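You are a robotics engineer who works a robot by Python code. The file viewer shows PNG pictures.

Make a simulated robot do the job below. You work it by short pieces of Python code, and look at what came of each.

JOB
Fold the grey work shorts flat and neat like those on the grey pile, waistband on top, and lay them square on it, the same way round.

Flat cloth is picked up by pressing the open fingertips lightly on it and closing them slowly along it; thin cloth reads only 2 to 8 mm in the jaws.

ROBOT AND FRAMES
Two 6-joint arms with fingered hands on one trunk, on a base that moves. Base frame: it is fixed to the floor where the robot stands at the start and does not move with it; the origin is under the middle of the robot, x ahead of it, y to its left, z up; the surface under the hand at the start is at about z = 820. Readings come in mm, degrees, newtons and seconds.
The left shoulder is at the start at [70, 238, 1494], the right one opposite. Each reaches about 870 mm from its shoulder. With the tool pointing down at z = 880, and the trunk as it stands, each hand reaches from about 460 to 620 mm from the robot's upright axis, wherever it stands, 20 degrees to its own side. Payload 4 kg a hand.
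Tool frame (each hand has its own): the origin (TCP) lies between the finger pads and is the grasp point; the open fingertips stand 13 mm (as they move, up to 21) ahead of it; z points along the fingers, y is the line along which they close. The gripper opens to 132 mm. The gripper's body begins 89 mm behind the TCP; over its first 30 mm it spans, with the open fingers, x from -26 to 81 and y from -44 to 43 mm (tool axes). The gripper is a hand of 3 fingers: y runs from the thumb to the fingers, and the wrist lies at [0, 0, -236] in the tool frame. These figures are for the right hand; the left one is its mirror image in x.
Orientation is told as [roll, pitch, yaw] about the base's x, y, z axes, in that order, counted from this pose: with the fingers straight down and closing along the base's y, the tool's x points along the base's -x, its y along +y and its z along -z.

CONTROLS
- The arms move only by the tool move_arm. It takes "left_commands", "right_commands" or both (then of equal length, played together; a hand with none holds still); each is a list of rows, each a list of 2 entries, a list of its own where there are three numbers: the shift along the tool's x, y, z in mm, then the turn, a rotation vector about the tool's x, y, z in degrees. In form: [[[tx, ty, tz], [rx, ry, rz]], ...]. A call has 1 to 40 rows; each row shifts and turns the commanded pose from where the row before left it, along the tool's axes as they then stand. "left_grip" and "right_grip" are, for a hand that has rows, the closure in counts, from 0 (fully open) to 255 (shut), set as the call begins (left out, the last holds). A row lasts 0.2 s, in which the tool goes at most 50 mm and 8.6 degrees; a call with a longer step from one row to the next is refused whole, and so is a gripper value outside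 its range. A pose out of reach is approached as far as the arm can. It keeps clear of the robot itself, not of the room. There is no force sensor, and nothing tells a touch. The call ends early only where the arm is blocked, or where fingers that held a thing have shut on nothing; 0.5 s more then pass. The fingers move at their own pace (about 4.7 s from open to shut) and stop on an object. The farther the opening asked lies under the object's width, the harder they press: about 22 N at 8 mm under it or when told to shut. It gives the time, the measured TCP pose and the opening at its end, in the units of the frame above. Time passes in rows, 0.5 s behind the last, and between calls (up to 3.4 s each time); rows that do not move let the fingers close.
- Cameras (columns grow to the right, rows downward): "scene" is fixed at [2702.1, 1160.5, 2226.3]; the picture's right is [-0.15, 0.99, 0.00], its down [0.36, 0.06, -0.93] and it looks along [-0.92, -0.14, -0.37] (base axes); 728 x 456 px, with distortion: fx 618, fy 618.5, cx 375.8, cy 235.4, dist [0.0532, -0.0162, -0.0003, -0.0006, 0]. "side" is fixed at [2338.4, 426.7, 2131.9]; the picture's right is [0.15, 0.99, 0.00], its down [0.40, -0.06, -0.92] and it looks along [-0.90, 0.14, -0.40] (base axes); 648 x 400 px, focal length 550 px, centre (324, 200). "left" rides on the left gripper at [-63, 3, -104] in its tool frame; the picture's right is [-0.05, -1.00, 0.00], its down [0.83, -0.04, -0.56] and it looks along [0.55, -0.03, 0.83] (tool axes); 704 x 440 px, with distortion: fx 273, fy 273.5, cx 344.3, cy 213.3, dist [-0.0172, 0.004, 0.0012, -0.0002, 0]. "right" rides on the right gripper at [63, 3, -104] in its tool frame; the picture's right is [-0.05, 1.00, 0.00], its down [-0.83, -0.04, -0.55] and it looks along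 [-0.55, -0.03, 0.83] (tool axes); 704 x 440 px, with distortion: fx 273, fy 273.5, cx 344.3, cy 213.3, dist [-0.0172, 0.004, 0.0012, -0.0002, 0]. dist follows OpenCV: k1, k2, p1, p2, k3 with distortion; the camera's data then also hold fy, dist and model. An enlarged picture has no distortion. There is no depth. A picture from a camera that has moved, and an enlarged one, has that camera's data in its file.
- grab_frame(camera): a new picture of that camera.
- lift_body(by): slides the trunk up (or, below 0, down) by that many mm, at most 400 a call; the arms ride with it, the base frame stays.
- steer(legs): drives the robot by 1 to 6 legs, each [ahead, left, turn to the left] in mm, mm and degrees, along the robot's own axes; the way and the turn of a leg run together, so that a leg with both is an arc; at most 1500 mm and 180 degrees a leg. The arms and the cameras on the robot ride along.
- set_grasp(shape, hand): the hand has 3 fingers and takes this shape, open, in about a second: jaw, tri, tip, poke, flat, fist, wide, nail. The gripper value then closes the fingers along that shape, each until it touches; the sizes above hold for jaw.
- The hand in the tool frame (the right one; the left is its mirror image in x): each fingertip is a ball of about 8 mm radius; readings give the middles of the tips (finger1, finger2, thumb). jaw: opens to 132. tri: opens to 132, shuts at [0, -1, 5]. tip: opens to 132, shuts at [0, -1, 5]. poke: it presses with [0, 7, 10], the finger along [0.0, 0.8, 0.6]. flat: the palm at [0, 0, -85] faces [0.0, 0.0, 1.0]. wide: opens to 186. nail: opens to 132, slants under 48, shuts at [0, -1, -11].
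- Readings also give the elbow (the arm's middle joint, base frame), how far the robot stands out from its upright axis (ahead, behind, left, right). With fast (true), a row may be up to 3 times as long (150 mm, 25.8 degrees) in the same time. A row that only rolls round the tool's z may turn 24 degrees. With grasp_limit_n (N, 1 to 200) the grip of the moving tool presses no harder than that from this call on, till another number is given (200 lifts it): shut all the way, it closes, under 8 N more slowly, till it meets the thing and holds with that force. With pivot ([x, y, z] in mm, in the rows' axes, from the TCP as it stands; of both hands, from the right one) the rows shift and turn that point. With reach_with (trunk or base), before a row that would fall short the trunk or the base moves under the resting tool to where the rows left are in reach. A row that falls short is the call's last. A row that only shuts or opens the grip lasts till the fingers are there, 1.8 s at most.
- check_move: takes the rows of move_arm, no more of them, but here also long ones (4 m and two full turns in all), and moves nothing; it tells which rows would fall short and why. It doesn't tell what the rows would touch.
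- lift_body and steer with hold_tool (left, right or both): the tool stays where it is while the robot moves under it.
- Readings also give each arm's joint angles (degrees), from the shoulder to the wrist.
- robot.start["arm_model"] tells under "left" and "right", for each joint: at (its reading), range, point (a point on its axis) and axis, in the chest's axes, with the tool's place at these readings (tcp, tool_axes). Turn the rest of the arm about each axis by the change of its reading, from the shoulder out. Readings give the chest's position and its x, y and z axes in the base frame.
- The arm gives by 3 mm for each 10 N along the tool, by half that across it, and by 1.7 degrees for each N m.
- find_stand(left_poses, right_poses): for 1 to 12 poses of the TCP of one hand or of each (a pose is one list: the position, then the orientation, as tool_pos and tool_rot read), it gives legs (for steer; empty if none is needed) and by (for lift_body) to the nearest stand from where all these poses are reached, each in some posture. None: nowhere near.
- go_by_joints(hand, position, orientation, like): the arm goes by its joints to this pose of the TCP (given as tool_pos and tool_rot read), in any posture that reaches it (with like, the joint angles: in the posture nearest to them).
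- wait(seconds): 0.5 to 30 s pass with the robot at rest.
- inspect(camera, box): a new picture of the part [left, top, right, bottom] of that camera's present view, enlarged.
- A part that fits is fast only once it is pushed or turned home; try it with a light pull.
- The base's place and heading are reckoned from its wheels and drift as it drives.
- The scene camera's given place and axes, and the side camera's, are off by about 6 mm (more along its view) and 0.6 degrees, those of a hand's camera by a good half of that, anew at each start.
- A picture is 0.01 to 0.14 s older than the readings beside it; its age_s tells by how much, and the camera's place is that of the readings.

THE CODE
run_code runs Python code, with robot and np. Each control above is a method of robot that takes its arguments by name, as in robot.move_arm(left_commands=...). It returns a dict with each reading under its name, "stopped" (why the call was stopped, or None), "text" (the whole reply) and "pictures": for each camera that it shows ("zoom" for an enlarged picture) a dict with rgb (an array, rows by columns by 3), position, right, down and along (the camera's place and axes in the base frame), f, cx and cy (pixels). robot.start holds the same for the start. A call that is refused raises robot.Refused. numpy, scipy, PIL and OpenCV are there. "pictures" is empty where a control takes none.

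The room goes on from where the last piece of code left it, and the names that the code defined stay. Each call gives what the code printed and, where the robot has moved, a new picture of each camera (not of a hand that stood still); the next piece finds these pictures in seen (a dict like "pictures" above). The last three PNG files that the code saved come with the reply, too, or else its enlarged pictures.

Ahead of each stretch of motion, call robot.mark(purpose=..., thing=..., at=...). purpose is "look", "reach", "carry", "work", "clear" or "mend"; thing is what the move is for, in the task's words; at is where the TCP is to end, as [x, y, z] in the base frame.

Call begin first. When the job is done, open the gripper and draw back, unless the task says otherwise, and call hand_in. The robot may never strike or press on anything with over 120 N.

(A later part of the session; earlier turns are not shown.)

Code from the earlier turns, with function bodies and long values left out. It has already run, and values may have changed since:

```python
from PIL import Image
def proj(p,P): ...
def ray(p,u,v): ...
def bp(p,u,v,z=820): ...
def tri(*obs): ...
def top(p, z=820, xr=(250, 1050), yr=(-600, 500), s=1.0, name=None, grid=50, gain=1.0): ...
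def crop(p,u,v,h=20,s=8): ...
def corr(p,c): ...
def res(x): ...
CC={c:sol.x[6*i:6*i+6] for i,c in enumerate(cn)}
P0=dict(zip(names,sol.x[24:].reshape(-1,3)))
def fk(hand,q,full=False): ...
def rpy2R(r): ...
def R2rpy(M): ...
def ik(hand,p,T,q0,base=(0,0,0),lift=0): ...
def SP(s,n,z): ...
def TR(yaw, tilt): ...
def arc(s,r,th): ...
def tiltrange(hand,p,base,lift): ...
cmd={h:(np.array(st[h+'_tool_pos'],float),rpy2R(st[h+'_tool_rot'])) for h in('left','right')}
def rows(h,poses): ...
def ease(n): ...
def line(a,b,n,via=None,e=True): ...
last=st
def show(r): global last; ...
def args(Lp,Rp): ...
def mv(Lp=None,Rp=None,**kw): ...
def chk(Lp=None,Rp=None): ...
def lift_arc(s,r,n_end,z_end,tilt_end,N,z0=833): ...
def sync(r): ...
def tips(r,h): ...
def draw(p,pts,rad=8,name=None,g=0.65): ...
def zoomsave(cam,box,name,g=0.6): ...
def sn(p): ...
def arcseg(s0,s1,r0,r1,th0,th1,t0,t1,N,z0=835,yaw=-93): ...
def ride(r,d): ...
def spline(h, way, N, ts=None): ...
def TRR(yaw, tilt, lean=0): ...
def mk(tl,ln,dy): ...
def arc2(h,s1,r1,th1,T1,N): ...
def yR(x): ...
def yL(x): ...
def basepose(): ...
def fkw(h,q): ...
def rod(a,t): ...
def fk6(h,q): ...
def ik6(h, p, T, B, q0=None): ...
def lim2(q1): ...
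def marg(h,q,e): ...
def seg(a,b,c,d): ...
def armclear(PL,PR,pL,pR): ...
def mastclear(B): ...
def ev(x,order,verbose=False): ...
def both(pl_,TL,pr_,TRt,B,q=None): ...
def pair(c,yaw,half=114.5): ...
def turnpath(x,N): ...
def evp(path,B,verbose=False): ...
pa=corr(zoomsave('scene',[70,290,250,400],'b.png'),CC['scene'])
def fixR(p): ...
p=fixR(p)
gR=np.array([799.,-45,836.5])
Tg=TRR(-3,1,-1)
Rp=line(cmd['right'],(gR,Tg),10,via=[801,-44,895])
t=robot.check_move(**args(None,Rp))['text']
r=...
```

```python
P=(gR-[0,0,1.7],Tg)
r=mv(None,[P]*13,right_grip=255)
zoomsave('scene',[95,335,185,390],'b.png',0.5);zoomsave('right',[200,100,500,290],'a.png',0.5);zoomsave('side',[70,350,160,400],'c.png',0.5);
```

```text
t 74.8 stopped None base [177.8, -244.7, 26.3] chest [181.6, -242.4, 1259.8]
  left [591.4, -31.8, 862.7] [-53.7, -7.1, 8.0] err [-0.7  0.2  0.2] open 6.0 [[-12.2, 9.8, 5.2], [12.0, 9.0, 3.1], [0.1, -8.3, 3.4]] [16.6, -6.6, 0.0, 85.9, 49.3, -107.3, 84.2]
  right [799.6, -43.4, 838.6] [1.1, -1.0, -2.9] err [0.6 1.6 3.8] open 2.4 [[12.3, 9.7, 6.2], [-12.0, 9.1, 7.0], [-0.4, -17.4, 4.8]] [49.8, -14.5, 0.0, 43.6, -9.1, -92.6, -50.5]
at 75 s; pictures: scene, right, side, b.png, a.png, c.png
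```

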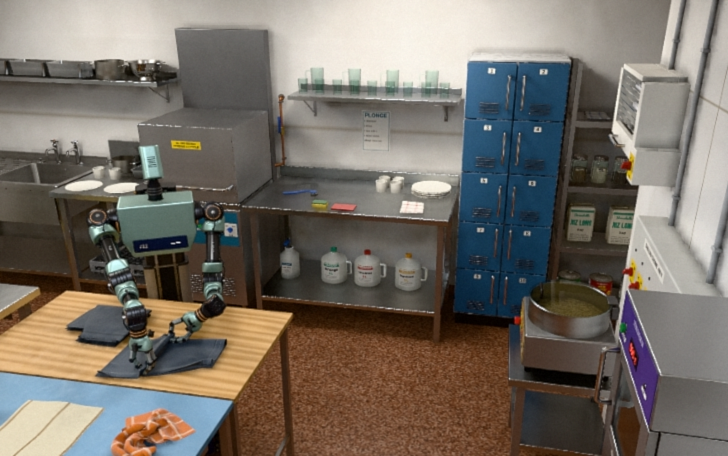

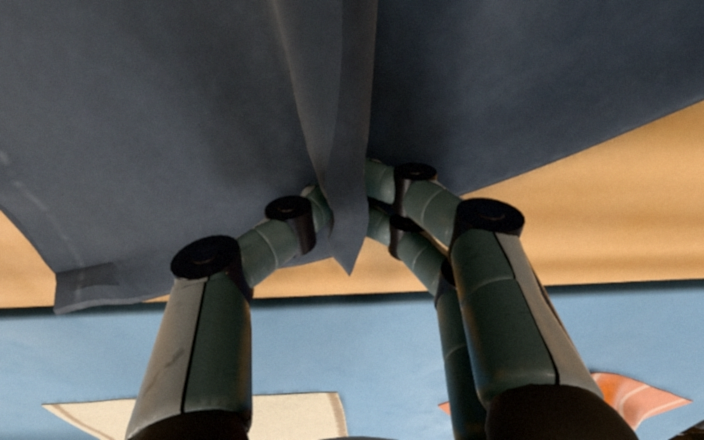

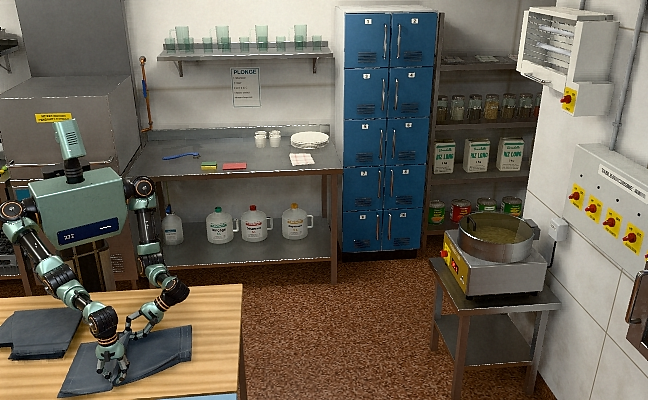

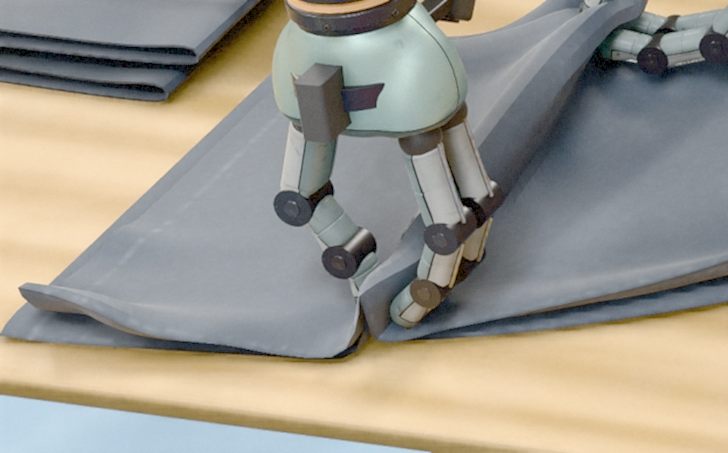

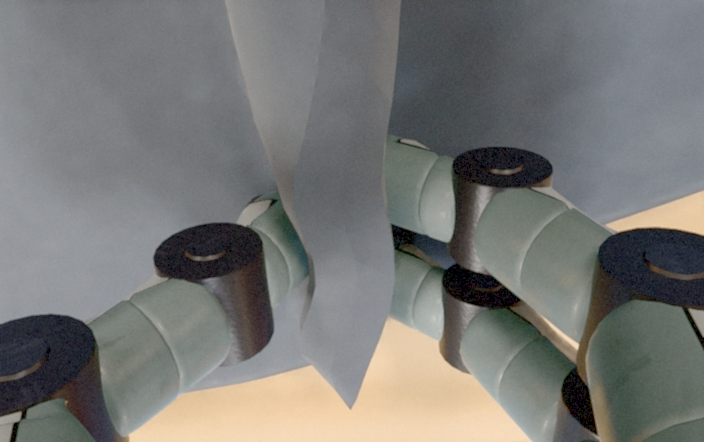

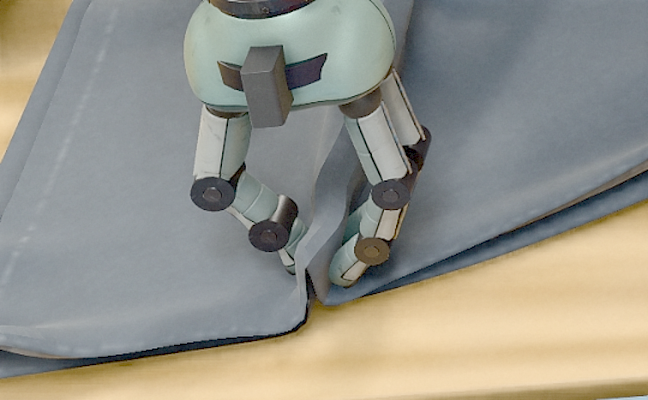

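```python
robot.mark(purpose='carry',thing='grey work shorts, hung by the cross fold, to the grey pile',at=[650,-490,1140])
Rp=spline('right',[([799,-45,840],Tg),([799,-45,842],Tg),([805,-44,863],TRR(-3,0,-2))],8,[2,4,8])
t=robot.check_move(**args(None,Rp))['text'];print(t)
if t.startswith('every'):
    r=mv(None,Rp)
    r=robot.lift_body(by=234);sync(r)
    pa=corr(zoomsave('scene',[70,255,260,385],'a.png'),CC['scene']);pb=corr(zoomsave('side',[25,255,235,385],'b.png'),CC['side'])
```

```text
every row is in reach
right fingertips at the last pose, as now bent (base frame): [[793.0, -36.0, 858.0], [817.0, -37.0, 858.0], [804.0, -58.0, 860.0]]
t 77.4 stopped None base [177.8, -244.7, 26.2] chest [182.6, -242.4, 1259.8]
  left [592.1, -32.0, 862.7] [-53.7, -7.1, 8.0] err [0.  0.  0.2] open 6.0 [[-12.2, 9.8, 5.2], [12.0, 9.0, 3.1], [-0.3, -8.0, 2.7]] [16.6, -6.6, 0.0, 86.0, 49.3, -107.3, 84.2]
  right [804.8, -44.1, 863.2] [-0.1, -1.7, -2.9] err [-0.2 -0.1  0.2] open 4.0 [[11.8, 6.8, 5.0], [-12.1, 6.5, 5.1], [-0.2, -14.6, 3.8]] [51.2, -14.9, 0.0, 45.5, -10.5, -96.2, -50.6]
t 80.9 stopped None base [177.8, -244.7, 26.2] chest [184.1, -241.9, 1493.0]
  left [593.3, -32.3, 1095.9] [-53.7, -7.1, 8.0] err [0. 0. 0.] open 6.0 [[-12.2, 9.8, 5.2], [12.0, 9.0, 3.1], [-0.3, -8.0, 2.7]] [16.6, -6.7, 0.0, 86.1, 49.2, -107.4, 84.3]
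  right [806.1, -44.0, 1096.0] [0.0, -1.8, -2.9] err [0. 0. 0.] open 4.0 [[11.8, 6.8, 5.0], [-12.1, 6.5, 5.1], [-0.2, -14.6, 3.8]] [51.0, -15.0, 0.0, 45.9, -10.6, -96.2, -50.7]
at 82 s; pictures: scene, right, left, side, a.png, b.png
```

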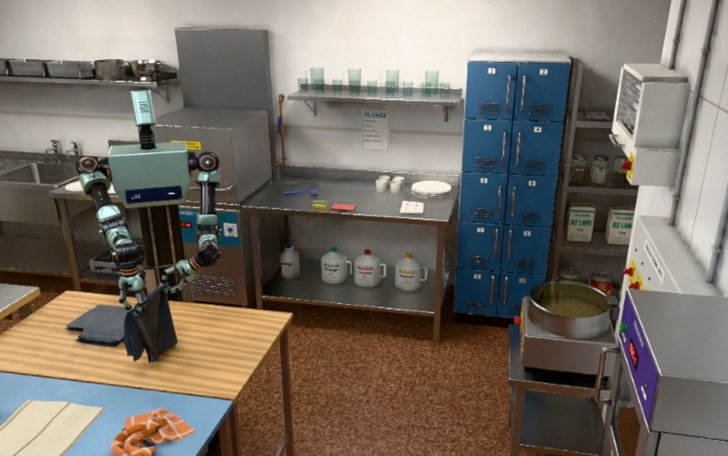

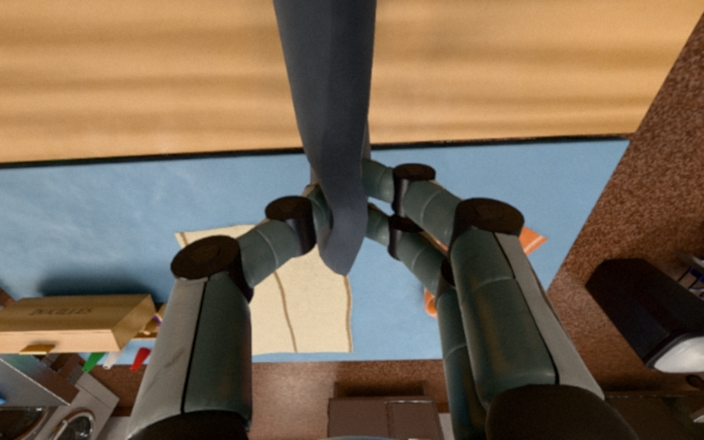

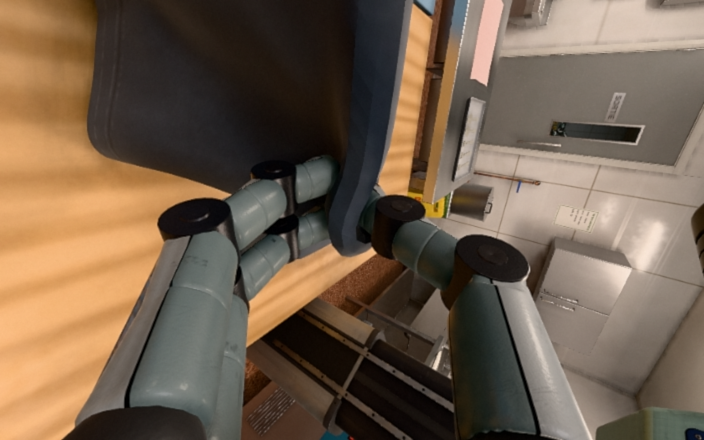

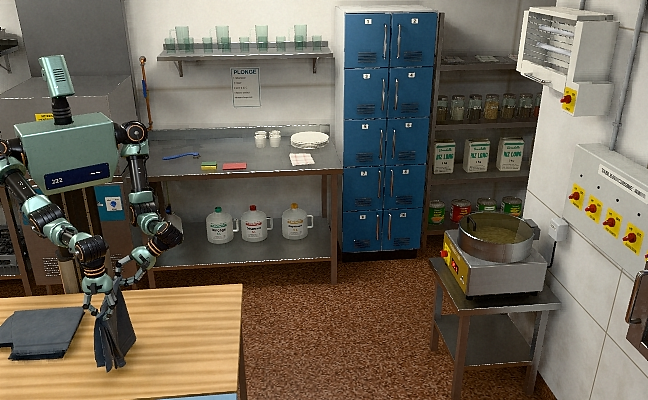

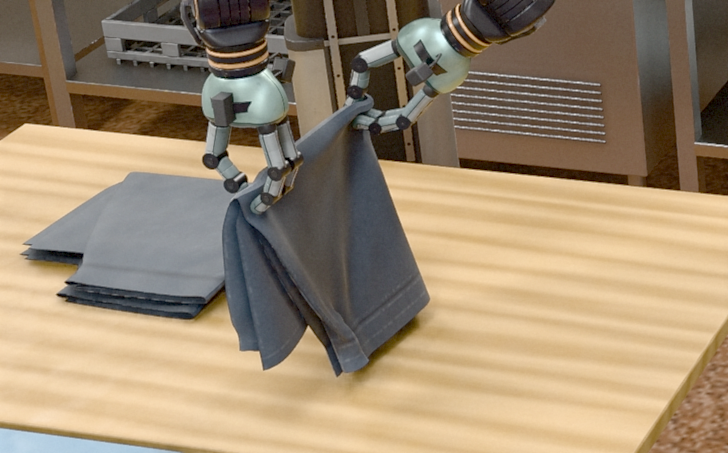

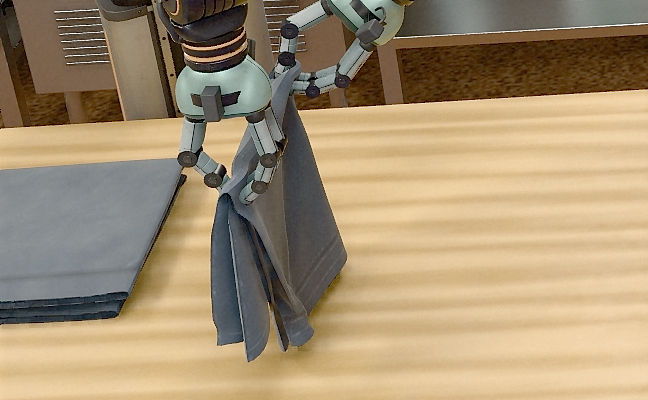

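```python
cb=np.array(last['chest position']);hd=np.degrees(np.arctan2(last['chest axes'][0][1],last['chest axes'][0][0]));print(cb,hd)
S2=(cb[0]-2,cb[1]-1,hd,0)
HALF=109.
def turnpath(x,N,us=None):
    out=[];Rb=rod([0,0,1],np.radians(S2[2]));o=np.array([S2[0],S2[1],0])
    c0=(cmd['left'][0]+cmd['right'][0])/2;h0=np.linalg.norm(cmd['left'][0]-cmd['right'][0])/2;c1=o+Rb@np.array([x[0],0,1140.])
    for u in (np.arange(0,N+1)/N if us is None else us):
        b=4*u*(1-u);yaw=-3+(S2[2]-90+3)*u
        c=c0+(c1-c0)*u+Rb@np.array([x[1],x[2],0])*b;c[2]=c0[2]+(1140-c0[2])*(1-(1-u)**2)
        a,bb=pair(c,yaw,h0+(HALF-h0)*u)
        out.append((a,TRR(yaw+1.5*(1-u),-53.3+(x[3]+53.3)*u+x[4]*b,-12+(-x[5]+12)*u+x[6]*b),bb,TRR(yaw,x[3]*u+x[7]*b,-2+(x[5]+2)*u+x[8]*b)))
    return out
xt=[812,0,0,52,5,3,-7,0,0]
print(evp(turnpath(xt,8),S2,True))
S3=(-143,-380,-1.6,0)
def laypose(x,z,tilt,lean,yc=-378,yaw=-1.6,half=HALF):
    c=np.array([x,yc+(x-380)*np.tan(np.radians(yaw)),z]);a,b=pair(c,yaw-90,half)
    return a,TRR(yaw-90,tilt,-lean),b,TRR(yaw-90,tilt,lean)
lay=[(670,1140,52,3),(660,1090,55,3),(628,1056,56,4),(596,1033,57,5),(553,1012,58,7),(480,945,60,10),(415,888,62,12),(380,869,62,13),(345,880,62,15)]
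print(evp([laypose(*w) for w in lay],S3,True))
```

```text
[ 184.1 -241.9 1493. ] 26.142259047011084
[ 593.  -33. 1096.] [ 806.  -44. 1096.] [ 6.5  8.7 18.2] [  17.   -6.   84.   49. -106.   84.] [ 52. -15.  43. -10. -94. -50.]
[6.210e+02 1.000e+00 1.106e+03] [ 831.  -39. 1106.] [ 2.1 13.3 18.2] [  24.   -9.   82.   33. -111.   75.] [ 54. -12.  42.  -3. -91. -44.]
[ 651.   34. 1115.] [ 854.  -33. 1115.] [ 1.3 13.6 18.1] [  31.  -12.   79.   18. -111.   63.] [ 54.  -9.  42.   2. -86. -38.]
[ 682.   66. 1123.] [ 876.  -28. 1123.] [-1.7 14.8 18. ] [  35.  -15.   76.    5. -106.   50.] [ 53.  -8.  45.   6. -82. -32.]
[ 715.   98. 1129.] [ 895.  -21. 1129.] [-3.7 16.3 17.8] [ 38. -16.  72.  -5. -99.  38.] [ 51.  -7.  48.   7. -76. -26.]
[ 750.  128. 1134.] [ 913.  -13. 1134.] [-4.  17.7 17.5] [ 39. -17.  69. -11. -88.  28.] [ 49.  -7.  50.   7. -69. -20.]
[ 787.  158. 1137.] [ 930.   -5. 1137.] [-2.2 18.4 17.1] [ 40. -16.  65. -14. -75.  20.] [ 47.  -8.  52.   4. -61. -12.]
[ 824.  186. 1139.] [ 945.    5. 1139.] [ 2.4 14.1 16.6] [ 42. -14.  58. -14. -60.  13.] [ 45. -10.  51.  -3. -51.  -4.]
[ 863.  213. 1140.] [ 959.   17. 1140.] [ 9.9  9.9 16. ] [ 46. -12.  46. -14. -41.   9.] [ 46. -12.  46. -14. -41.   9.]
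-3.959851896226354
[ 673. -277. 1140.] [ 667. -495. 1140.] [12.9  7.7 16. ] [ 45. -10.  48. -11. -41.   7.] [ 47. -14.  44. -16. -40.  12.]
[ 663. -277. 1090.] [ 657. -495. 1090.] [11.1  6.4 16. ] [ 42. -10.  43. -14. -30.   9.] [ 44. -13.  38. -21. -29.  16.]
[ 631. -276. 1056.] [ 625. -494. 1056.] [ 7.2  1.3 16.4] [ 33. -10.  50. -11. -28.   6.] [ 35. -13.  47. -19. -27.  12.]
[ 599. -275. 1033.] [ 593. -493. 1033.] [ 4.  -2.4 16.8] [ 26. -10.  57.  -8. -26.   2.] [ 27. -14.  54. -16. -25.   8.]
[ 556. -274. 1012.] [ 550. -492. 1012.] [ 0.6 -6.6 17.6] [ 17. -10.  66.  -1. -25.  -5.] [ 18. -14.  64.  -9. -24.  -1.]
[ 483. -272.  945.] [ 477. -490.  945.] [ 0.6 -7.  18.8] [  6.  -9.  66.  21. -14. -27.] [  6. -12.  64.  12. -12. -21.]
[ 418. -270.  888.] [ 412. -488.  888.] [ 3.2 -4.1 19.7] [  -1.   -7.   60.   95.   -9. -102.] [   0.  -11.   59.  103.   -7. -113.]
[ 383. -269.  869.] [ 377. -487.  869.] [ 4.  -3.3 20.1] [  -4.   -7.   60.  115.  -11. -121.] [  -4.  -10.   58.  122.  -10. -132.]
[ 348. -268.  880.] [ 342. -486.  880.] [ 4.4 -3.7 20.9] [ -12.   -6.   69.  100.  -13. -107.] [ -11.  -10.   68.  102.  -12. -113.]
-7.0349161056046405
at 82 s; pictures: none, as the robot has not moved
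```

```python
S3=(-150,-363,-1.6,0)
lay=[(665,1140,50,3),(655,1090,50,4),(626,1056,50,6),(596,1033,50,7),(553,1012,50,9),(480,945,48,12),(415,890,47,13),(380,869,47,13),(345,880,45,14)]
print(evp([laypose(*w) for w in lay],S3,True))
xt=[815,0,28,50,3,3,-8,0,0]
print(evp(turnpath(xt,8),S2,True))
pth=turnpath(xt,0,ease(24))
Lp=[(a,b) for a,b,c,d in pth];Rp=[(c,d) for a,b,c,d in pth]
t=robot.check_move(**args(Lp,Rp))['text'];print(t)
print(max(np.linalg.norm(r_[1]) for r_ in rows('left',Lp)))
if t.startswith('every'):
    r=mv(Lp,Rp)
    pa=corr(zoomsave('scene',[70,255,260,400],'a.png'),CC['scene'])
```

```text
[ 668. -277. 1140.] [ 662. -495. 1140.] [12.3 12.3 16. ] [ 48. -12.  43. -13. -42.   9.] [ 48. -12.  43. -13. -42.   9.]
[ 658. -277. 1090.] [ 652. -495. 1090.] [10.7 10.8 16.4] [ 47. -11.  36. -12. -34.  10.] [ 47. -11.  37. -12. -34.  10.]
[ 629. -276. 1056.] [ 623. -494. 1056.] [ 8.3  8.4 17.2] [ 39. -11.  44.  -8. -34.   5.] [ 39. -11.  44.  -8. -34.   5.]
[ 599. -275. 1033.] [ 593. -493. 1033.] [ 5.1  5.1 17.6] [ 31. -11.  52.  -6. -34.   1.] [ 31. -11.  52.  -6. -34.   1.]
[ 556. -274. 1012.] [ 550. -492. 1012.] [ 1.2  1.2 18.4] [ 22. -11.  63.  -1. -35.  -4.] [ 22. -11.  63.  -1. -35.  -4.]
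[ 483. -272.  945.] [ 477. -490.  945.] [-1.3 -1.2 19.7] [ 11. -10.  67.   8. -31. -13.] [ 11. -10.  67.   8. -31. -13.]
[ 418. -270.  890.] [ 412. -488.  890.] [-0.9 -0.8 20.1] [  2.  -9.  67.  15. -25. -20.] [  2.  -9.  67.  15. -25. -20.]
[ 383. -269.  869.] [ 377. -487.  869.] [-1.2 -1.2 20.1] [ -2.  -9.  68.  19. -21. -25.] [ -2.  -9.  68.  19. -21. -25.]
[ 348. -268.  880.] [ 342. -486.  880.] [-2.7 -2.6 20.5] [ -9. -10.  78.  18. -27. -24.] [ -9. -10.  78.  18. -27. -24.]
-2.705900577287597
[ 593.  -33. 1096.] [ 806.  -44. 1096.] [ 6.5  8.7 18.2] [  17.   -6.   84.   49. -106.   84.] [ 52. -15.  43. -10. -94. -50.]
[ 616.   12. 1106.] [ 826.  -28. 1106.] [ 2.2 12.1 18.3] [  24.   -7.   82.   37. -111.   75.] [ 55. -13.  39.  -4. -90. -43.]
[ 642.   53. 1115.] [ 846.  -14. 1115.] [ 1.7 11.6 18.3] [  31.   -8.   79.   24. -111.   63.] [ 56. -11.  38.   1. -85. -37.]
[ 672.   90. 1123.] [ 865.   -4. 1123.] [ 5.2 12.4 18.3] [  36.  -10.   75.   12. -108.   50.] [ 56. -10.  40.   3. -80. -30.]
[ 704.  124. 1129.] [ 884.    5. 1129.] [ 7.  13.8 18.1] [  39.  -11.   72.    3. -101.   38.] [ 54. -10.  43.   5. -74. -24.]
[ 740.  153. 1134.] [ 903.   11. 1134.] [ 6.2 15.2 17.8] [ 41. -12.  68.  -4. -90.  27.] [ 52. -10.  45.   4. -68. -18.]
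[ 779.  178. 1137.] [ 923.   15. 1137.] [ 6.4 16.1 17.3] [ 42. -13.  63.  -8. -78.  19.] [ 49. -10.  47.   1. -60. -10.]
[ 821.  198. 1139.] [ 942.   18. 1139.] [ 8.  13.9 16.7] [ 44. -12.  56. -11. -62.  12.] [ 48. -11.  47.  -4. -52.  -2.]
[ 866.  214. 1140.] [ 962.   18. 1140.] [12.2 12.2 16. ] [ 48. -12.  43. -13. -42.   9.] [ 48. -12.  43. -13. -42.   9.]
1.6617624556999715
every row is in reach
left fingertips at the last pose, as now bent (base frame): [[879.0, 208.0, 1146.0], [867.0, 229.0, 1145.0], [861.0, 213.0, 1132.0]]
right fingertips at the last pose, as now bent (base frame): [[962.0, 32.0, 1145.0], [973.0, 11.0, 1144.0], [955.0, 15.0, 1129.0]]
6.3211952983593225
t 90.0 stopped None base [177.8, -244.7, 26.2] chest [185.1, -241.5, 1493.1]
  left [866.4, 212.1, 1140.2] [49.7, -1.9, -66.6] err [ 0.7 -1.9  0.2] open 6.0 [[-12.2, 9.8, 5.2], [11.5, 10.3, 3.7], [0.5, -7.4, 1.5]] [47.0, -12.1, 0.0, 46.8, -12.5, -44.5, 8.1]
  right [961.1, 19.8, 1141.5] [50.2, 2.0, -61.4] err [-0.7  1.5  1.5] open 4.0 [[12.2, 7.3, 5.5], [-12.3, 8.0, 5.5], [0.9, -12.9, 3.7]] [46.7, -12.2, 0.0, 47.3, -12.9, -44.2, 8.5]
at 90 s; pictures: scene, right, left, side, a.png
```

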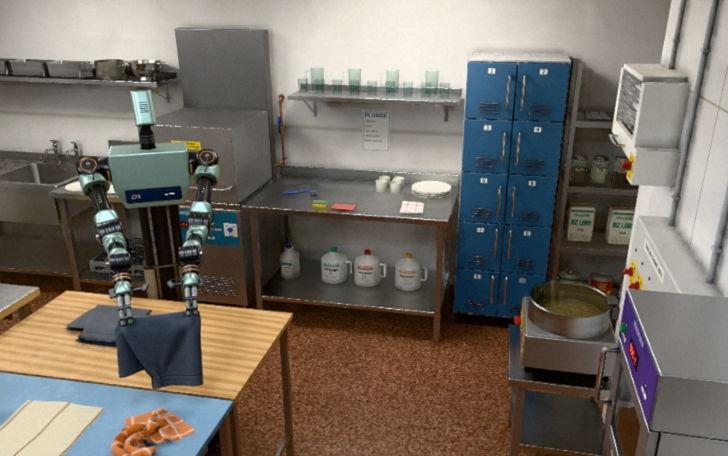

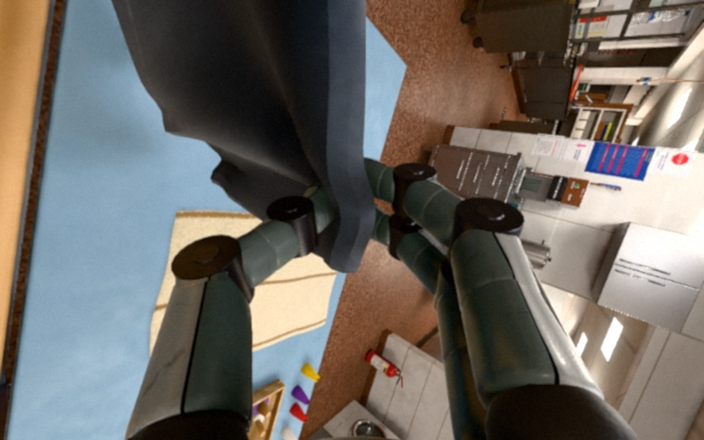

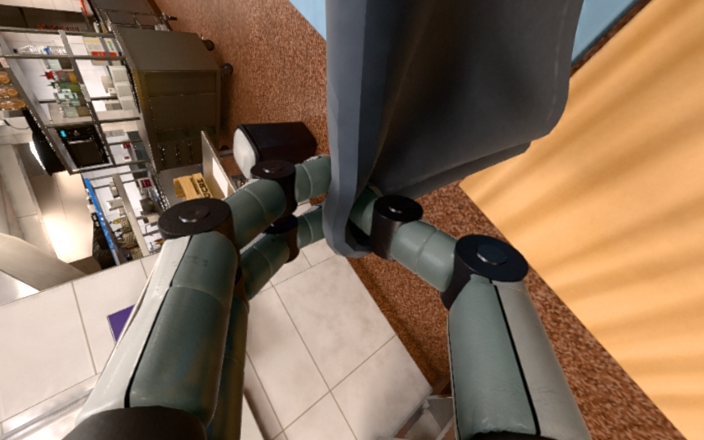

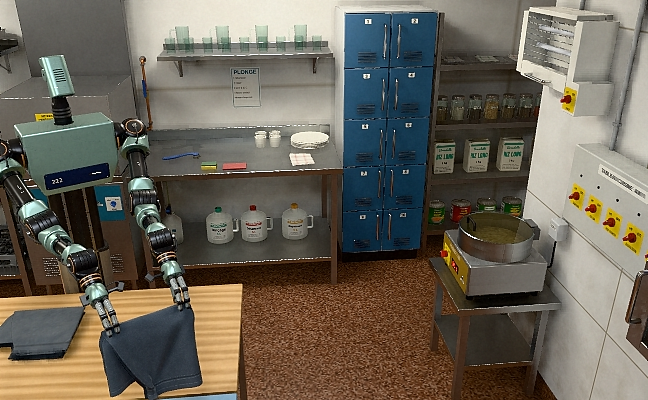

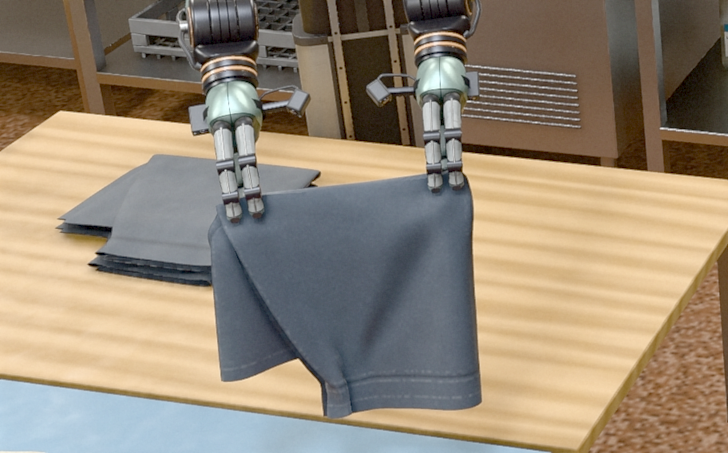

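```python
pa=corr(zoomsave('scene',[95,300,235,400],'a.png',0.45),CC['scene']);pb=corr(zoomsave('side',[80,295,240,400],'b.png',0.45),CC['side'])
Image.fromarray((255*(np.hstack([seen['left']['rgb'],seen['right']['rgb']])/255.)**0.45).astype(np.uint8)).save('c.png')
```

```text
at 92 s; pictures: a.png, b.png, c.png
```

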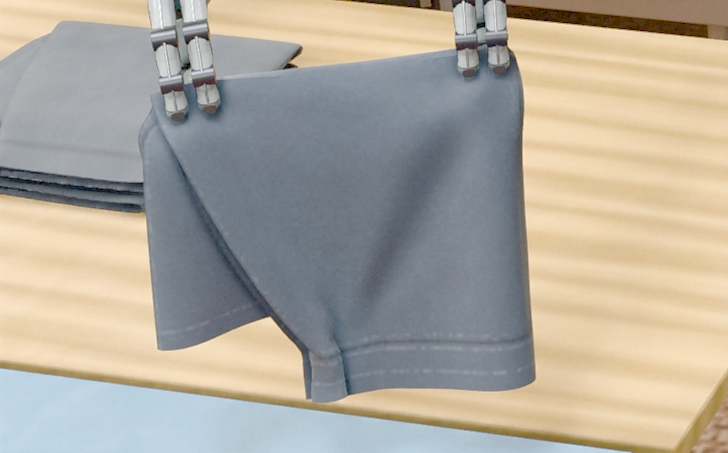

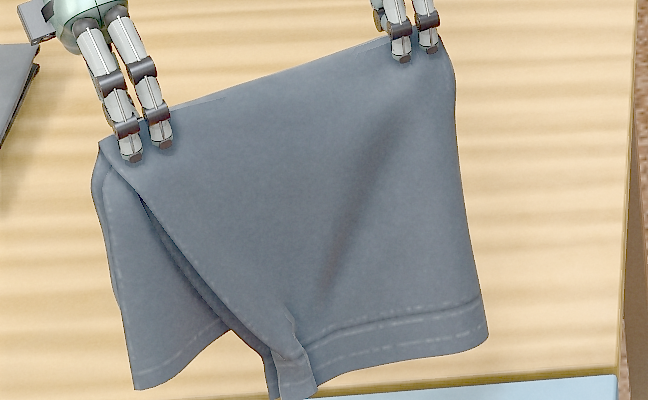

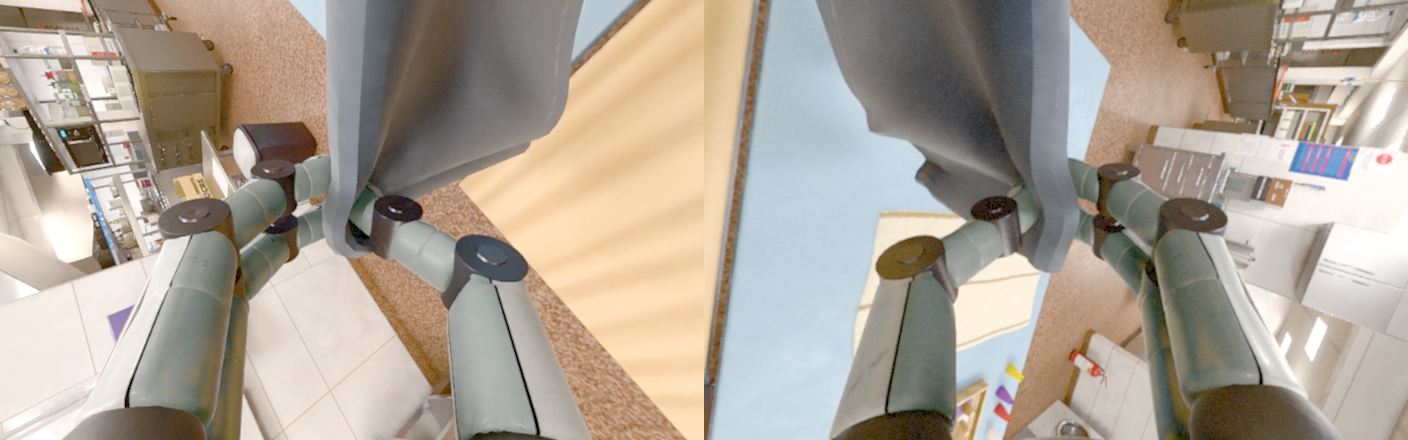

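```python
d=np.array([-150,-370.,0])-np.array([S2[0],S2[1],0]);dl=-1.6-S2[2]
v=rod([0,0,1],np.radians(S2[2]+dl/2)).T@d/np.sinc(np.radians(dl/2)/np.pi);print(v,dl)
r=robot.steer(legs=[[round(v[0]),round(v[1]),round(dl,1)]]);sync(r)
pa=corr(zoomsave('scene',[40,240,200,360],'a.png',0.45),CC['scene']);pb=corr(zoomsave('side',[0,240,130,370],'b.png',0.45),CC['side'])
```

```text
[-354.98353035  -54.13955028    0.        ] -27.742259047011085
t 95.3 stopped None base [-154.7, -372.8, -2.2] chest [-148.1, -374.5, 1493.1]
  left [667.0, -296.3, 1141.3] [49.9, -1.9, -94.8] err [0. 0. 0.] open 6.0 [[-12.2, 9.8, 5.2], [11.5, 10.3, 3.7], [0.5, -7.4, 1.5]] [46.9, -12.1, 0.0, 46.9, -12.5, -44.5, 8.1]
  right [659.6, -510.6, 1142.5] [50.4, 2.0, -89.6] err [0. 0. 0.] open 4.0 [[12.2, 7.3, 5.5], [-12.3, 8.0, 5.5], [0.9, -12.9, 3.7]] [46.5, -12.2, 0.0, 47.4, -12.9, -44.2, 8.5]
at 96 s; pictures: scene, right, left, side, a.png, b.png
```

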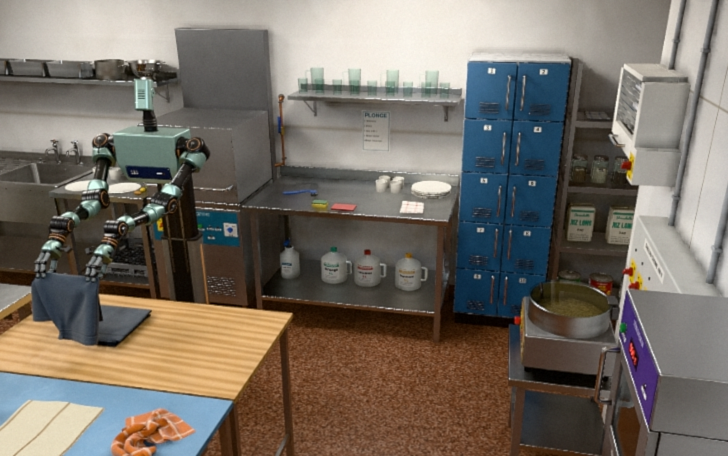

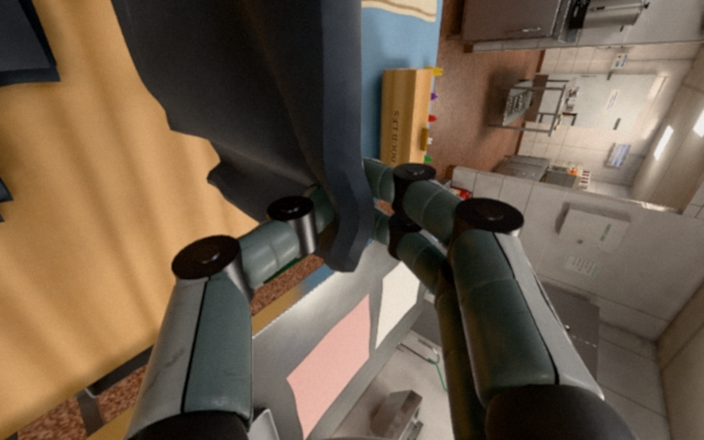

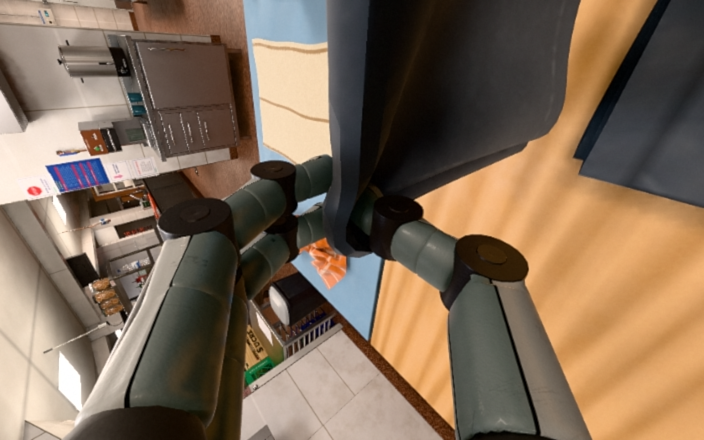

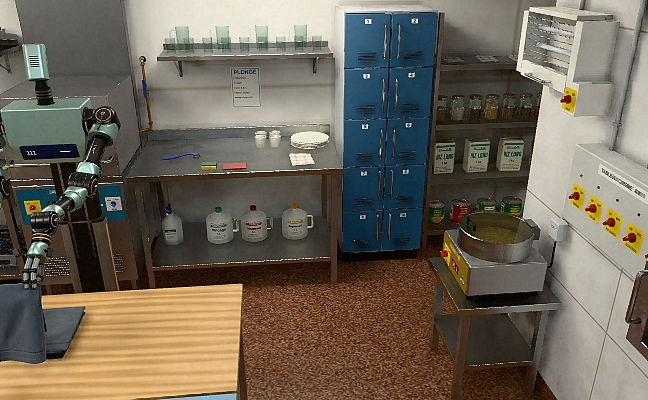

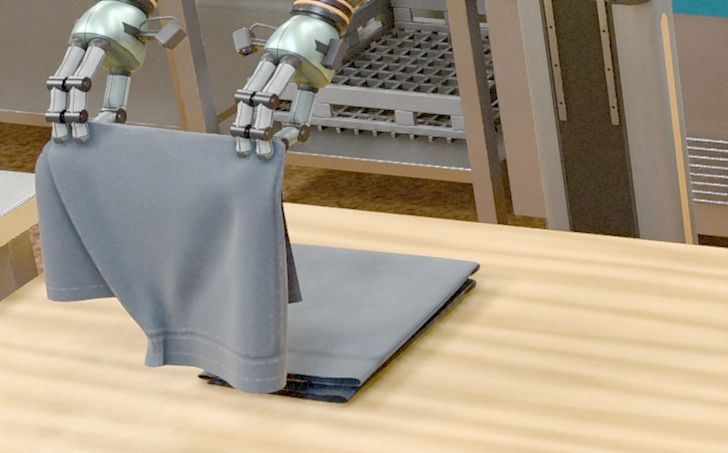

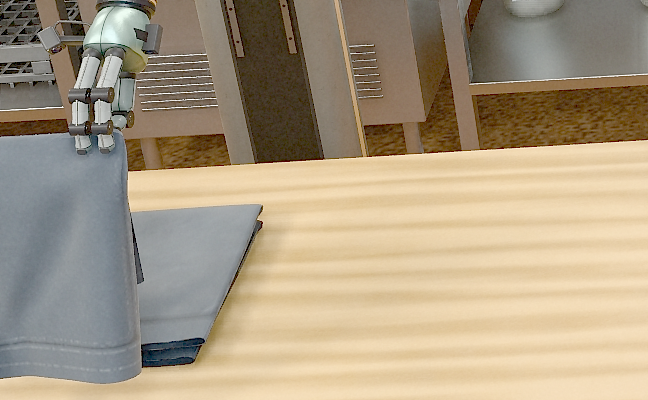

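```python
pl=seen['left'];pr=fixR(seen['right'])
print('pile wl by left cam',bp(pl,579,173,843).round(1),'left edge',bp(pl,703,207,844).round(1),'waist edge',bp(pl,672,0,843).round(1),' scene:',P0['pwl'].round(1))
print('pile by right cam',bp(pr,48,68,842).round(1),bp(pr,59,81,828).round(1),' scene:',P0['pwr'].round(1))
print('left fingers scene',tri((pa,243,150),(pb,83,146)),tri((pa,264,153),(pb,106,145)),tips(last,'left').round(1).tolist())
print('waist bottom left',tri((pa,283,389),(pb,140,375)))
print('inner hem',tri((pa,301,301),(pb,143,281)),tri((pa,301,301),(pl,529,144)))
def onplane(p,u,v,x):
    o,d=ray(p,u,v);return (o+d*(x-o[0])/d[0]).round()
print('outer hem',onplane(pa,48,299,680),tri((pa,48,299),(pr,209,180)))
print('waist outer',onplane(pa,147,364,690),'waist front',onplane(pa,240,391,720))
Image.fromarray((255*(np.hstack([seen['left']['rgb'],seen['right']['rgb']])/255.)**0.45).astype(np.uint8)).save('c.png')
```

```text
pile wl by left cam [ 629.4 -255.9  843. ] left edge [ 540.1 -252.3  844. ] waist edge [ 620.6 -402.6  843. ]  scene: [ 631.7 -240.4  843. ]
pile by right cam [ 619.5 -447.   842. ] [ 623.2 -457.8  828. ]  scene: [ 624.1 -430.4  842.3]
left fingers scene (array([ 681.4, -296.1, 1143.8]), [0.0, 0.0]) (array([ 678.5, -274.5, 1140.9]), [0.2, 0.2]) [[676.2, -309.2, 1145.8], [677.4, -285.5, 1146.4], [663.4, -295.7, 1134.7]]
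waist bottom left (array([ 717. , -278.4,  872.3]), [5.7, 5.7])
inner hem (array([ 654.9, -279.8,  948.8]), [2.1, 2.1]) (array([ 652. , -290.1,  946.4]), [7.9, 7.9])
outer hem [ 680. -564.  941.] (array([ 681.2, -558.2,  940.8]), [3.9, 3.9])
waist outer [ 690. -452.  876.] waist front [ 720. -323.  873.]
at 96 s; pictures: c.png
```

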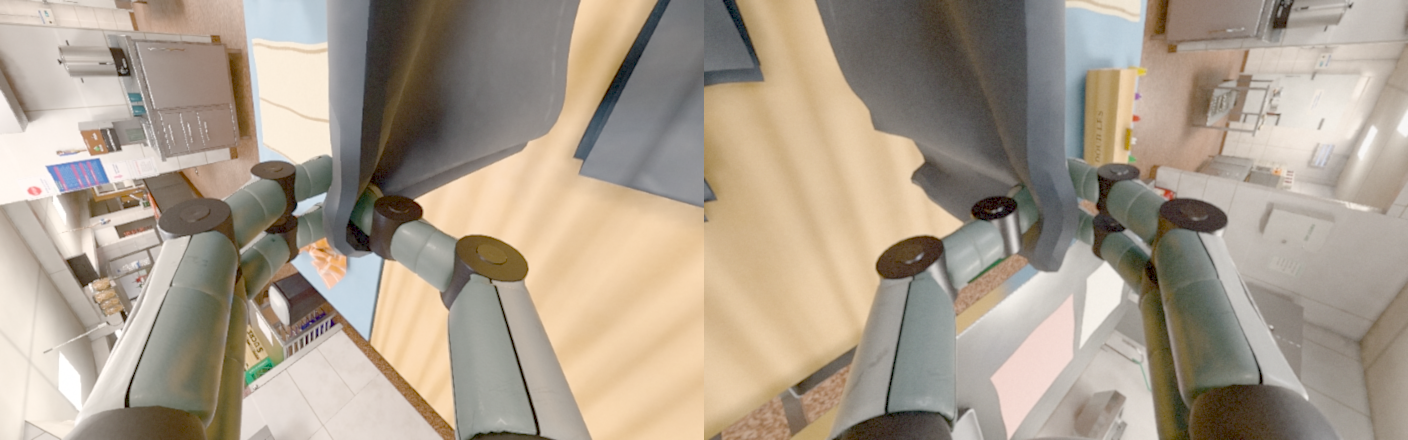

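```python
robot.mark(purpose='carry',thing='lay the folded shorts on the grey pile',at=[374,-494,870])
S3=(-150,-374.5,-2.2,0)
def lp(x,z,tilt,lnL,lnR,dy=0,half=106.5,yaw=-2.2):
    c=np.array([x,-386.5+dy+(x-378)*np.tan(np.radians(yaw)),z]);a,b=pair(c,yaw-90,half)
    return a,TRR(yaw-90,tilt,-lnL),b,TRR(yaw-90,tilt,lnR)
lay=[(662,1112,50,2,5,4),(650,1092,50,1,6,7),(628,1068,50,1.5,8,8),(600,1042,50,3.5,10,7),(556,1018,50,7,13,5),(520,985,49,9.5,15,4),(485,950,48,11,16,3),(420,892,47,12.5,16.5,1),(378,870,47,13,17,0),(345,880,45,14,18,0)]
evp([lp(*w) for w in lay],S3,True)
W=[lp(*w) for w in lay[:6]];ts=[3,5,7,9.5,12.5,16]
Lp=spline('left',[(w[0],w[1]) for w in W],16,ts);Rp=spline('right',[(w[2],w[3]) for w in W],16,ts)
t=robot.check_move(**args(Lp,Rp))['text'];print(t)
if t.startswith('every'):
    r=mv(Lp,Rp)
    pa=corr(zoomsave('scene',[45,270,185,360],'a.png',0.45),CC['scene']);pb=corr(zoomsave('side',[0,270,130,370],'b.png',0.45),CC['side'])
    Image.fromarray((255*(np.hstack([r['pictures']['left']['rgb'],r['pictures']['right']['rgb']])/255.)**0.45).astype(np.uint8)).save('c.png') if r['pictures'] else None
```

```text
[ 666. -287. 1112.] [ 658. -500. 1112.] [12.  10.9 15.6] [ 48. -11.  39. -15. -38.  11.] [ 49. -12.  37. -12. -36.   9.]
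[ 654. -284. 1092.] [ 646. -496. 1092.] [10.8  9.8 15.6] [ 44. -11.  41. -17. -37.  13.] [ 45. -12.  39. -10. -35.   8.]
[ 632. -282. 1068.] [ 624. -495. 1068.] [ 6.9  6.3 16.1] [ 38. -11.  47. -16. -37.  11.] [ 39. -12.  45.  -6. -35.   3.]
[ 604. -282. 1042.] [ 596. -494. 1042.] [ 4.7  4.5 16.9] [ 32. -11.  54. -12. -36.   6.] [ 33. -11.  52.  -1. -35.  -2.]
[ 560. -282. 1018.] [ 552. -495. 1018.] [ 1.6  1.8 18.2] [ 22. -11.  64.  -4. -37.  -2.] [ 23. -11.  62.   6. -36. -10.]
[ 524. -282.  985.] [ 516. -494.  985.] [ 0.9  1.  19.1] [ 16. -10.  67.   2. -35.  -7.] [ 17. -10.  65.  11. -35. -15.]
[ 489. -281.  950.] [ 481. -494.  950.] [-0.   0.1 19.6] [ 11.  -9.  68.   7. -32. -11.] [ 12.  -9.  66.  16. -32. -19.]
[ 424. -281.  892.] [ 416. -494.  892.] [ 0.4  0.1 20. ] [  3.  -9.  67.  15. -25. -19.] [  4.  -9.  66.  23. -26. -27.]
[ 382. -280.  870.] [ 374. -493.  870.] [ 0.1  0.2 20.2] [ -3.  -9.  69.  20. -22. -25.] [ -2.  -9.  68.  30. -23. -34.]
[ 349. -279.  880.] [ 341. -492.  880.] [-1.1 -0.9 20.6] [ -9.  -9.  79.  19. -27. -24.] [ -8.  -9.  77.  27. -28. -31.]
left hand would fall short: row 13, 14, 15, 16 (row 13: the arm would meet the robot's body; short by 15.0 mm and 1.0 degrees; the last pose is in reach with the trunk moved by -450.0 mm; with reach_with the robot looks for a place from which the rows are in reach)
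right hand would fall short: row 13, 14, 15, 16 (row 13: the arm would meet the robot's body; short by 4.0 mm and 0.0 degrees; the last pose is in reach with the trunk moved by -450.0 mm; with reach_with the robot looks for a place from which the rows are in reach)
left fingertips at the last pose, as now bent (base frame): [[533.0, -293.0, 990.0], [536.0, -269.0, 988.0], [521.0, -280.0, 978.0]]
right fingertips at the last pose, as now bent (base frame): [[523.0, -482.0, 990.0], [527.0, -505.0, 985.0], [510.0, -493.0, 973.0]]
at 96 s; pictures: scene, side
```

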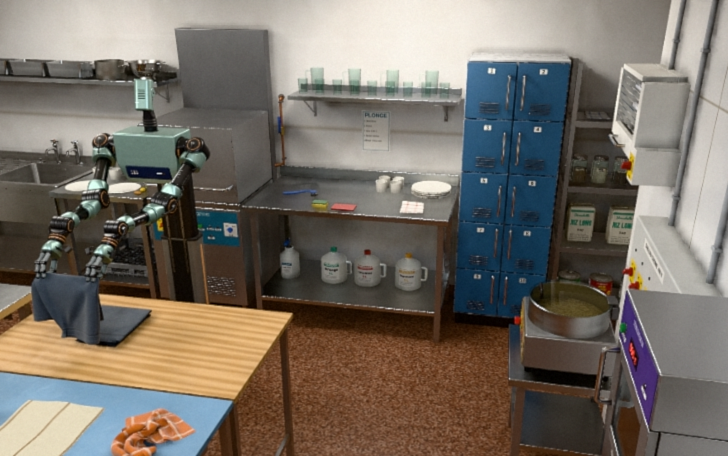

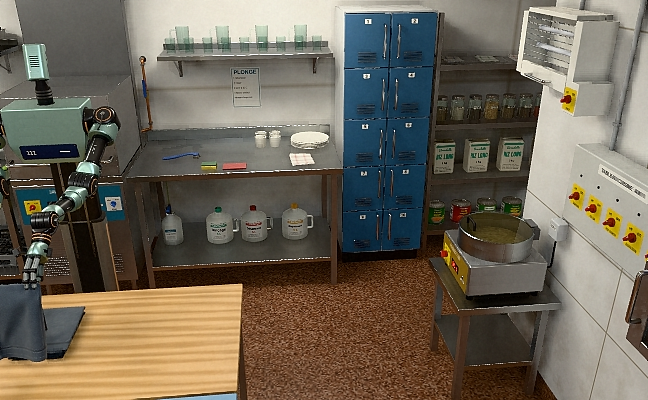

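```python
lay=[(662,1112,46,2,4,3),(650,1092,41,1,4,5),(628,1068,35,1,4,6),(600,1042,29,1,4,5),(556,1018,21,1,4,4),(520,985,17,1,4,3),(485,950,15,1.5,5,2),(420,897,10,3,6.5,1),(378,876,5,3.5,7,0),(335,876,0,5,8.5,0)]
evp([lp(*w) for w in lay],S3,True)
W=[lp(*w) for w in lay];ts=[3,5,7,9.5,12.5,15,17.5,22,26,30]
Lp=spline('left',[(w[0],w[1]) for w in W],30,ts);Rp=spline('right',[(w[2],w[3]) for w in W],30,ts)
t=robot.check_move(**args(Lp,Rp))['text'];print(t)
```

```text
[ 666. -288. 1112.] [ 658. -501. 1112.] [ 9.6  8.2 15.4] [ 52. -11.  34. -13. -41.  11.] [ 53. -12.  31. -13. -39.  11.]
[ 654. -286. 1092.] [ 646. -498. 1092.] [ 7.2  5.3 15.2] [ 54. -11.  29. -14. -43.  13.] [ 55. -12.  26. -12. -41.  12.]
[ 632. -284. 1068.] [ 624. -497. 1068.] [ 6.8  4.5 15.2] [ 53. -11.  29. -12. -48.  12.] [ 55. -12.  24. -10. -45.  11.]
[ 604. -284. 1042.] [ 596. -496. 1042.] [ 7.5  5.6 15.2] [ 51. -11.  30. -11. -53.  11.] [ 53. -12.  26.  -9. -51.  11.]
[ 560. -283. 1018.] [ 552. -496. 1018.] [11.3 10.2 15.2] [ 46. -11.  38. -10. -63.   9.] [ 47. -12.  35.  -8. -62.   9.]
[ 524. -283.  985.] [ 516. -495.  985.] [ 7.3  5.9 15.2] [ 41. -12.  42. -11. -66.   9.] [ 41. -13.  40.  -8. -65.   9.]
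[ 489. -282.  950.] [ 481. -495.  950.] [ 4.2  3.2 15.5] [ 34. -12.  46. -11. -66.   8.] [ 35. -12.  45.  -7. -65.   7.]
[ 424. -281.  897.] [ 416. -494.  897.] [ 0.9  0.3 16.1] [ 26. -12.  51.  -9. -67.   7.] [ 26. -12.  50.  -6. -66.   6.]
[ 382. -280.  876.] [ 374. -493.  876.] [-0.9 -1.2 16.3] [ 22. -12.  54.  -8. -71.   6.] [ 22. -12.  53.  -5. -70.   5.]
[ 339. -278.  876.] [ 331. -491.  876.] [-3.3 -3.7 16.9] [ 16. -12.  62.  -7. -78.   5.] [ 16. -12.  61.  -3. -77.   4.]
left hand would fall short: row 22, 23, 24, 25, 26, 27, 28, 29, 30 (row 22: the arm would meet the robot's body; short by 14.0 mm and 1.0 degrees; no clear posture reaches the last pose from here; it does with the base 0.0 mm ahead and -100.0 to the left; it does with the tool turned by [-11.0, -10.0, 1.0] degrees about the base axes; with reach_with the robot looks for a place from which the rows are in reach)
right hand would fall short: row 22, 23, 24, 25, 26, 27, 28, 29, 30 (row 22: the arm would meet the robot's body; short by 15.0 mm and 1.0 degrees; no clear posture reaches the last pose from here; it does with the base 71.0 mm ahead and 71.0 to the left; it does with the tool turned by [15.0, -1.0, 0.0] degrees about the base axes; with reach_with the robot looks for a place from which the rows are in reach)
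left fingertips at the last pose, as now bent (base frame): [[349.0, -290.0, 872.0], [350.0, -266.0, 871.0], [332.0, -277.0, 874.0]]
right fingertips at the last pose, as now bent (base frame): [[339.0, -479.0, 873.0], [338.0, -503.0, 869.0], [319.0, -491.0, 873.0]]
at 100 s; pictures: scene, side
```

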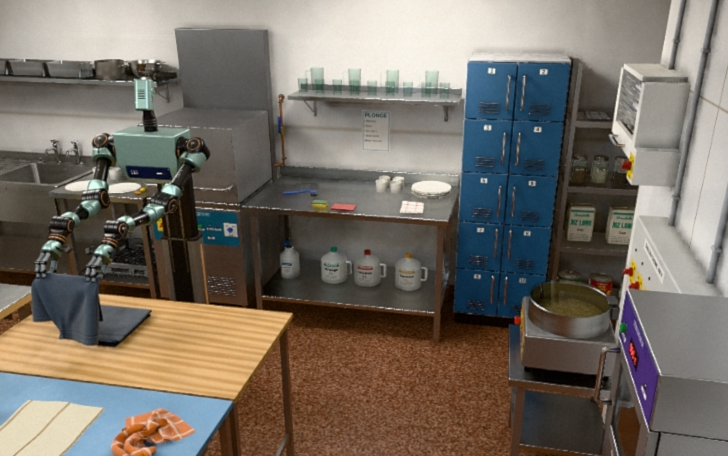

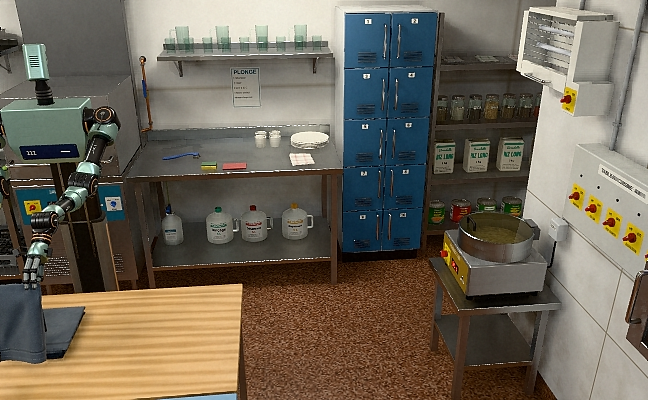

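```python
lay=[(662,1112,46,2,4,3),(650,1092,41,1,4,5),(628,1068,35,1,4,6),(600,1042,29,1,4,5),(556,1018,22,1,4,4),(520,985,18,1.5,4.5,3),(485,950,16,2.5,5.5,2),(460,905,16,3.5,6.5,1)]
W=[lp(*w) for w in lay];ts=[3,5,7,9.5,12.5,15.5,18.5,23]
Lp=spline('left',[(w[0],w[1]) for w in W],23,ts);Rp=spline('right',[(w[2],w[3]) for w in W],23,ts)
t=robot.check_move(**args(Lp,Rp))['text'];print(t)
if t.startswith('every'):
    r=mv(Lp,Rp)
    pa=corr(zoomsave('scene',[50,285,170,360],'a.png',0.45),CC['scene']);pb=corr(zoomsave('side',[0,285,120,370],'b.png',0.45),CC['side'])
```

```text
every row is in reach
left fingertips at the last pose, as now bent (base frame): [[475.0, -294.0, 903.0], [476.0, -270.0, 903.0], [458.0, -281.0, 901.0]]
right fingertips at the last pose, as now bent (base frame): [[465.0, -483.0, 904.0], [465.0, -507.0, 900.0], [445.0, -494.0, 898.0]]
t 106.0 stopped None base [-154.7, -372.8, -2.2] chest [-148.0, -374.0, 1493.1]
  left [464.1, -282.2, 904.6] [16.0, -3.5, -93.0] err [ 0.   0.  -0.4] open 6.2 [[-12.2, 9.8, 5.2], [11.5, 10.3, 3.7], [0.5, -7.4, 1.5]] [28.7, -11.3, 0.0, 47.7, -8.5, -60.7, 6.7]
  right [455.5, -495.0, 905.1] [16.0, 6.1, -90.3] err [-0.4  0.1  0.1] open 4.0 [[12.2, 7.3, 5.5], [-11.7, 6.9, 5.5], [0.9, -12.9, 3.7]] [28.7, -11.6, 0.0, 47.6, -5.8, -60.3, 5.5]
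at 107 s; pictures: scene, right, left, side, a.png, b.png
```

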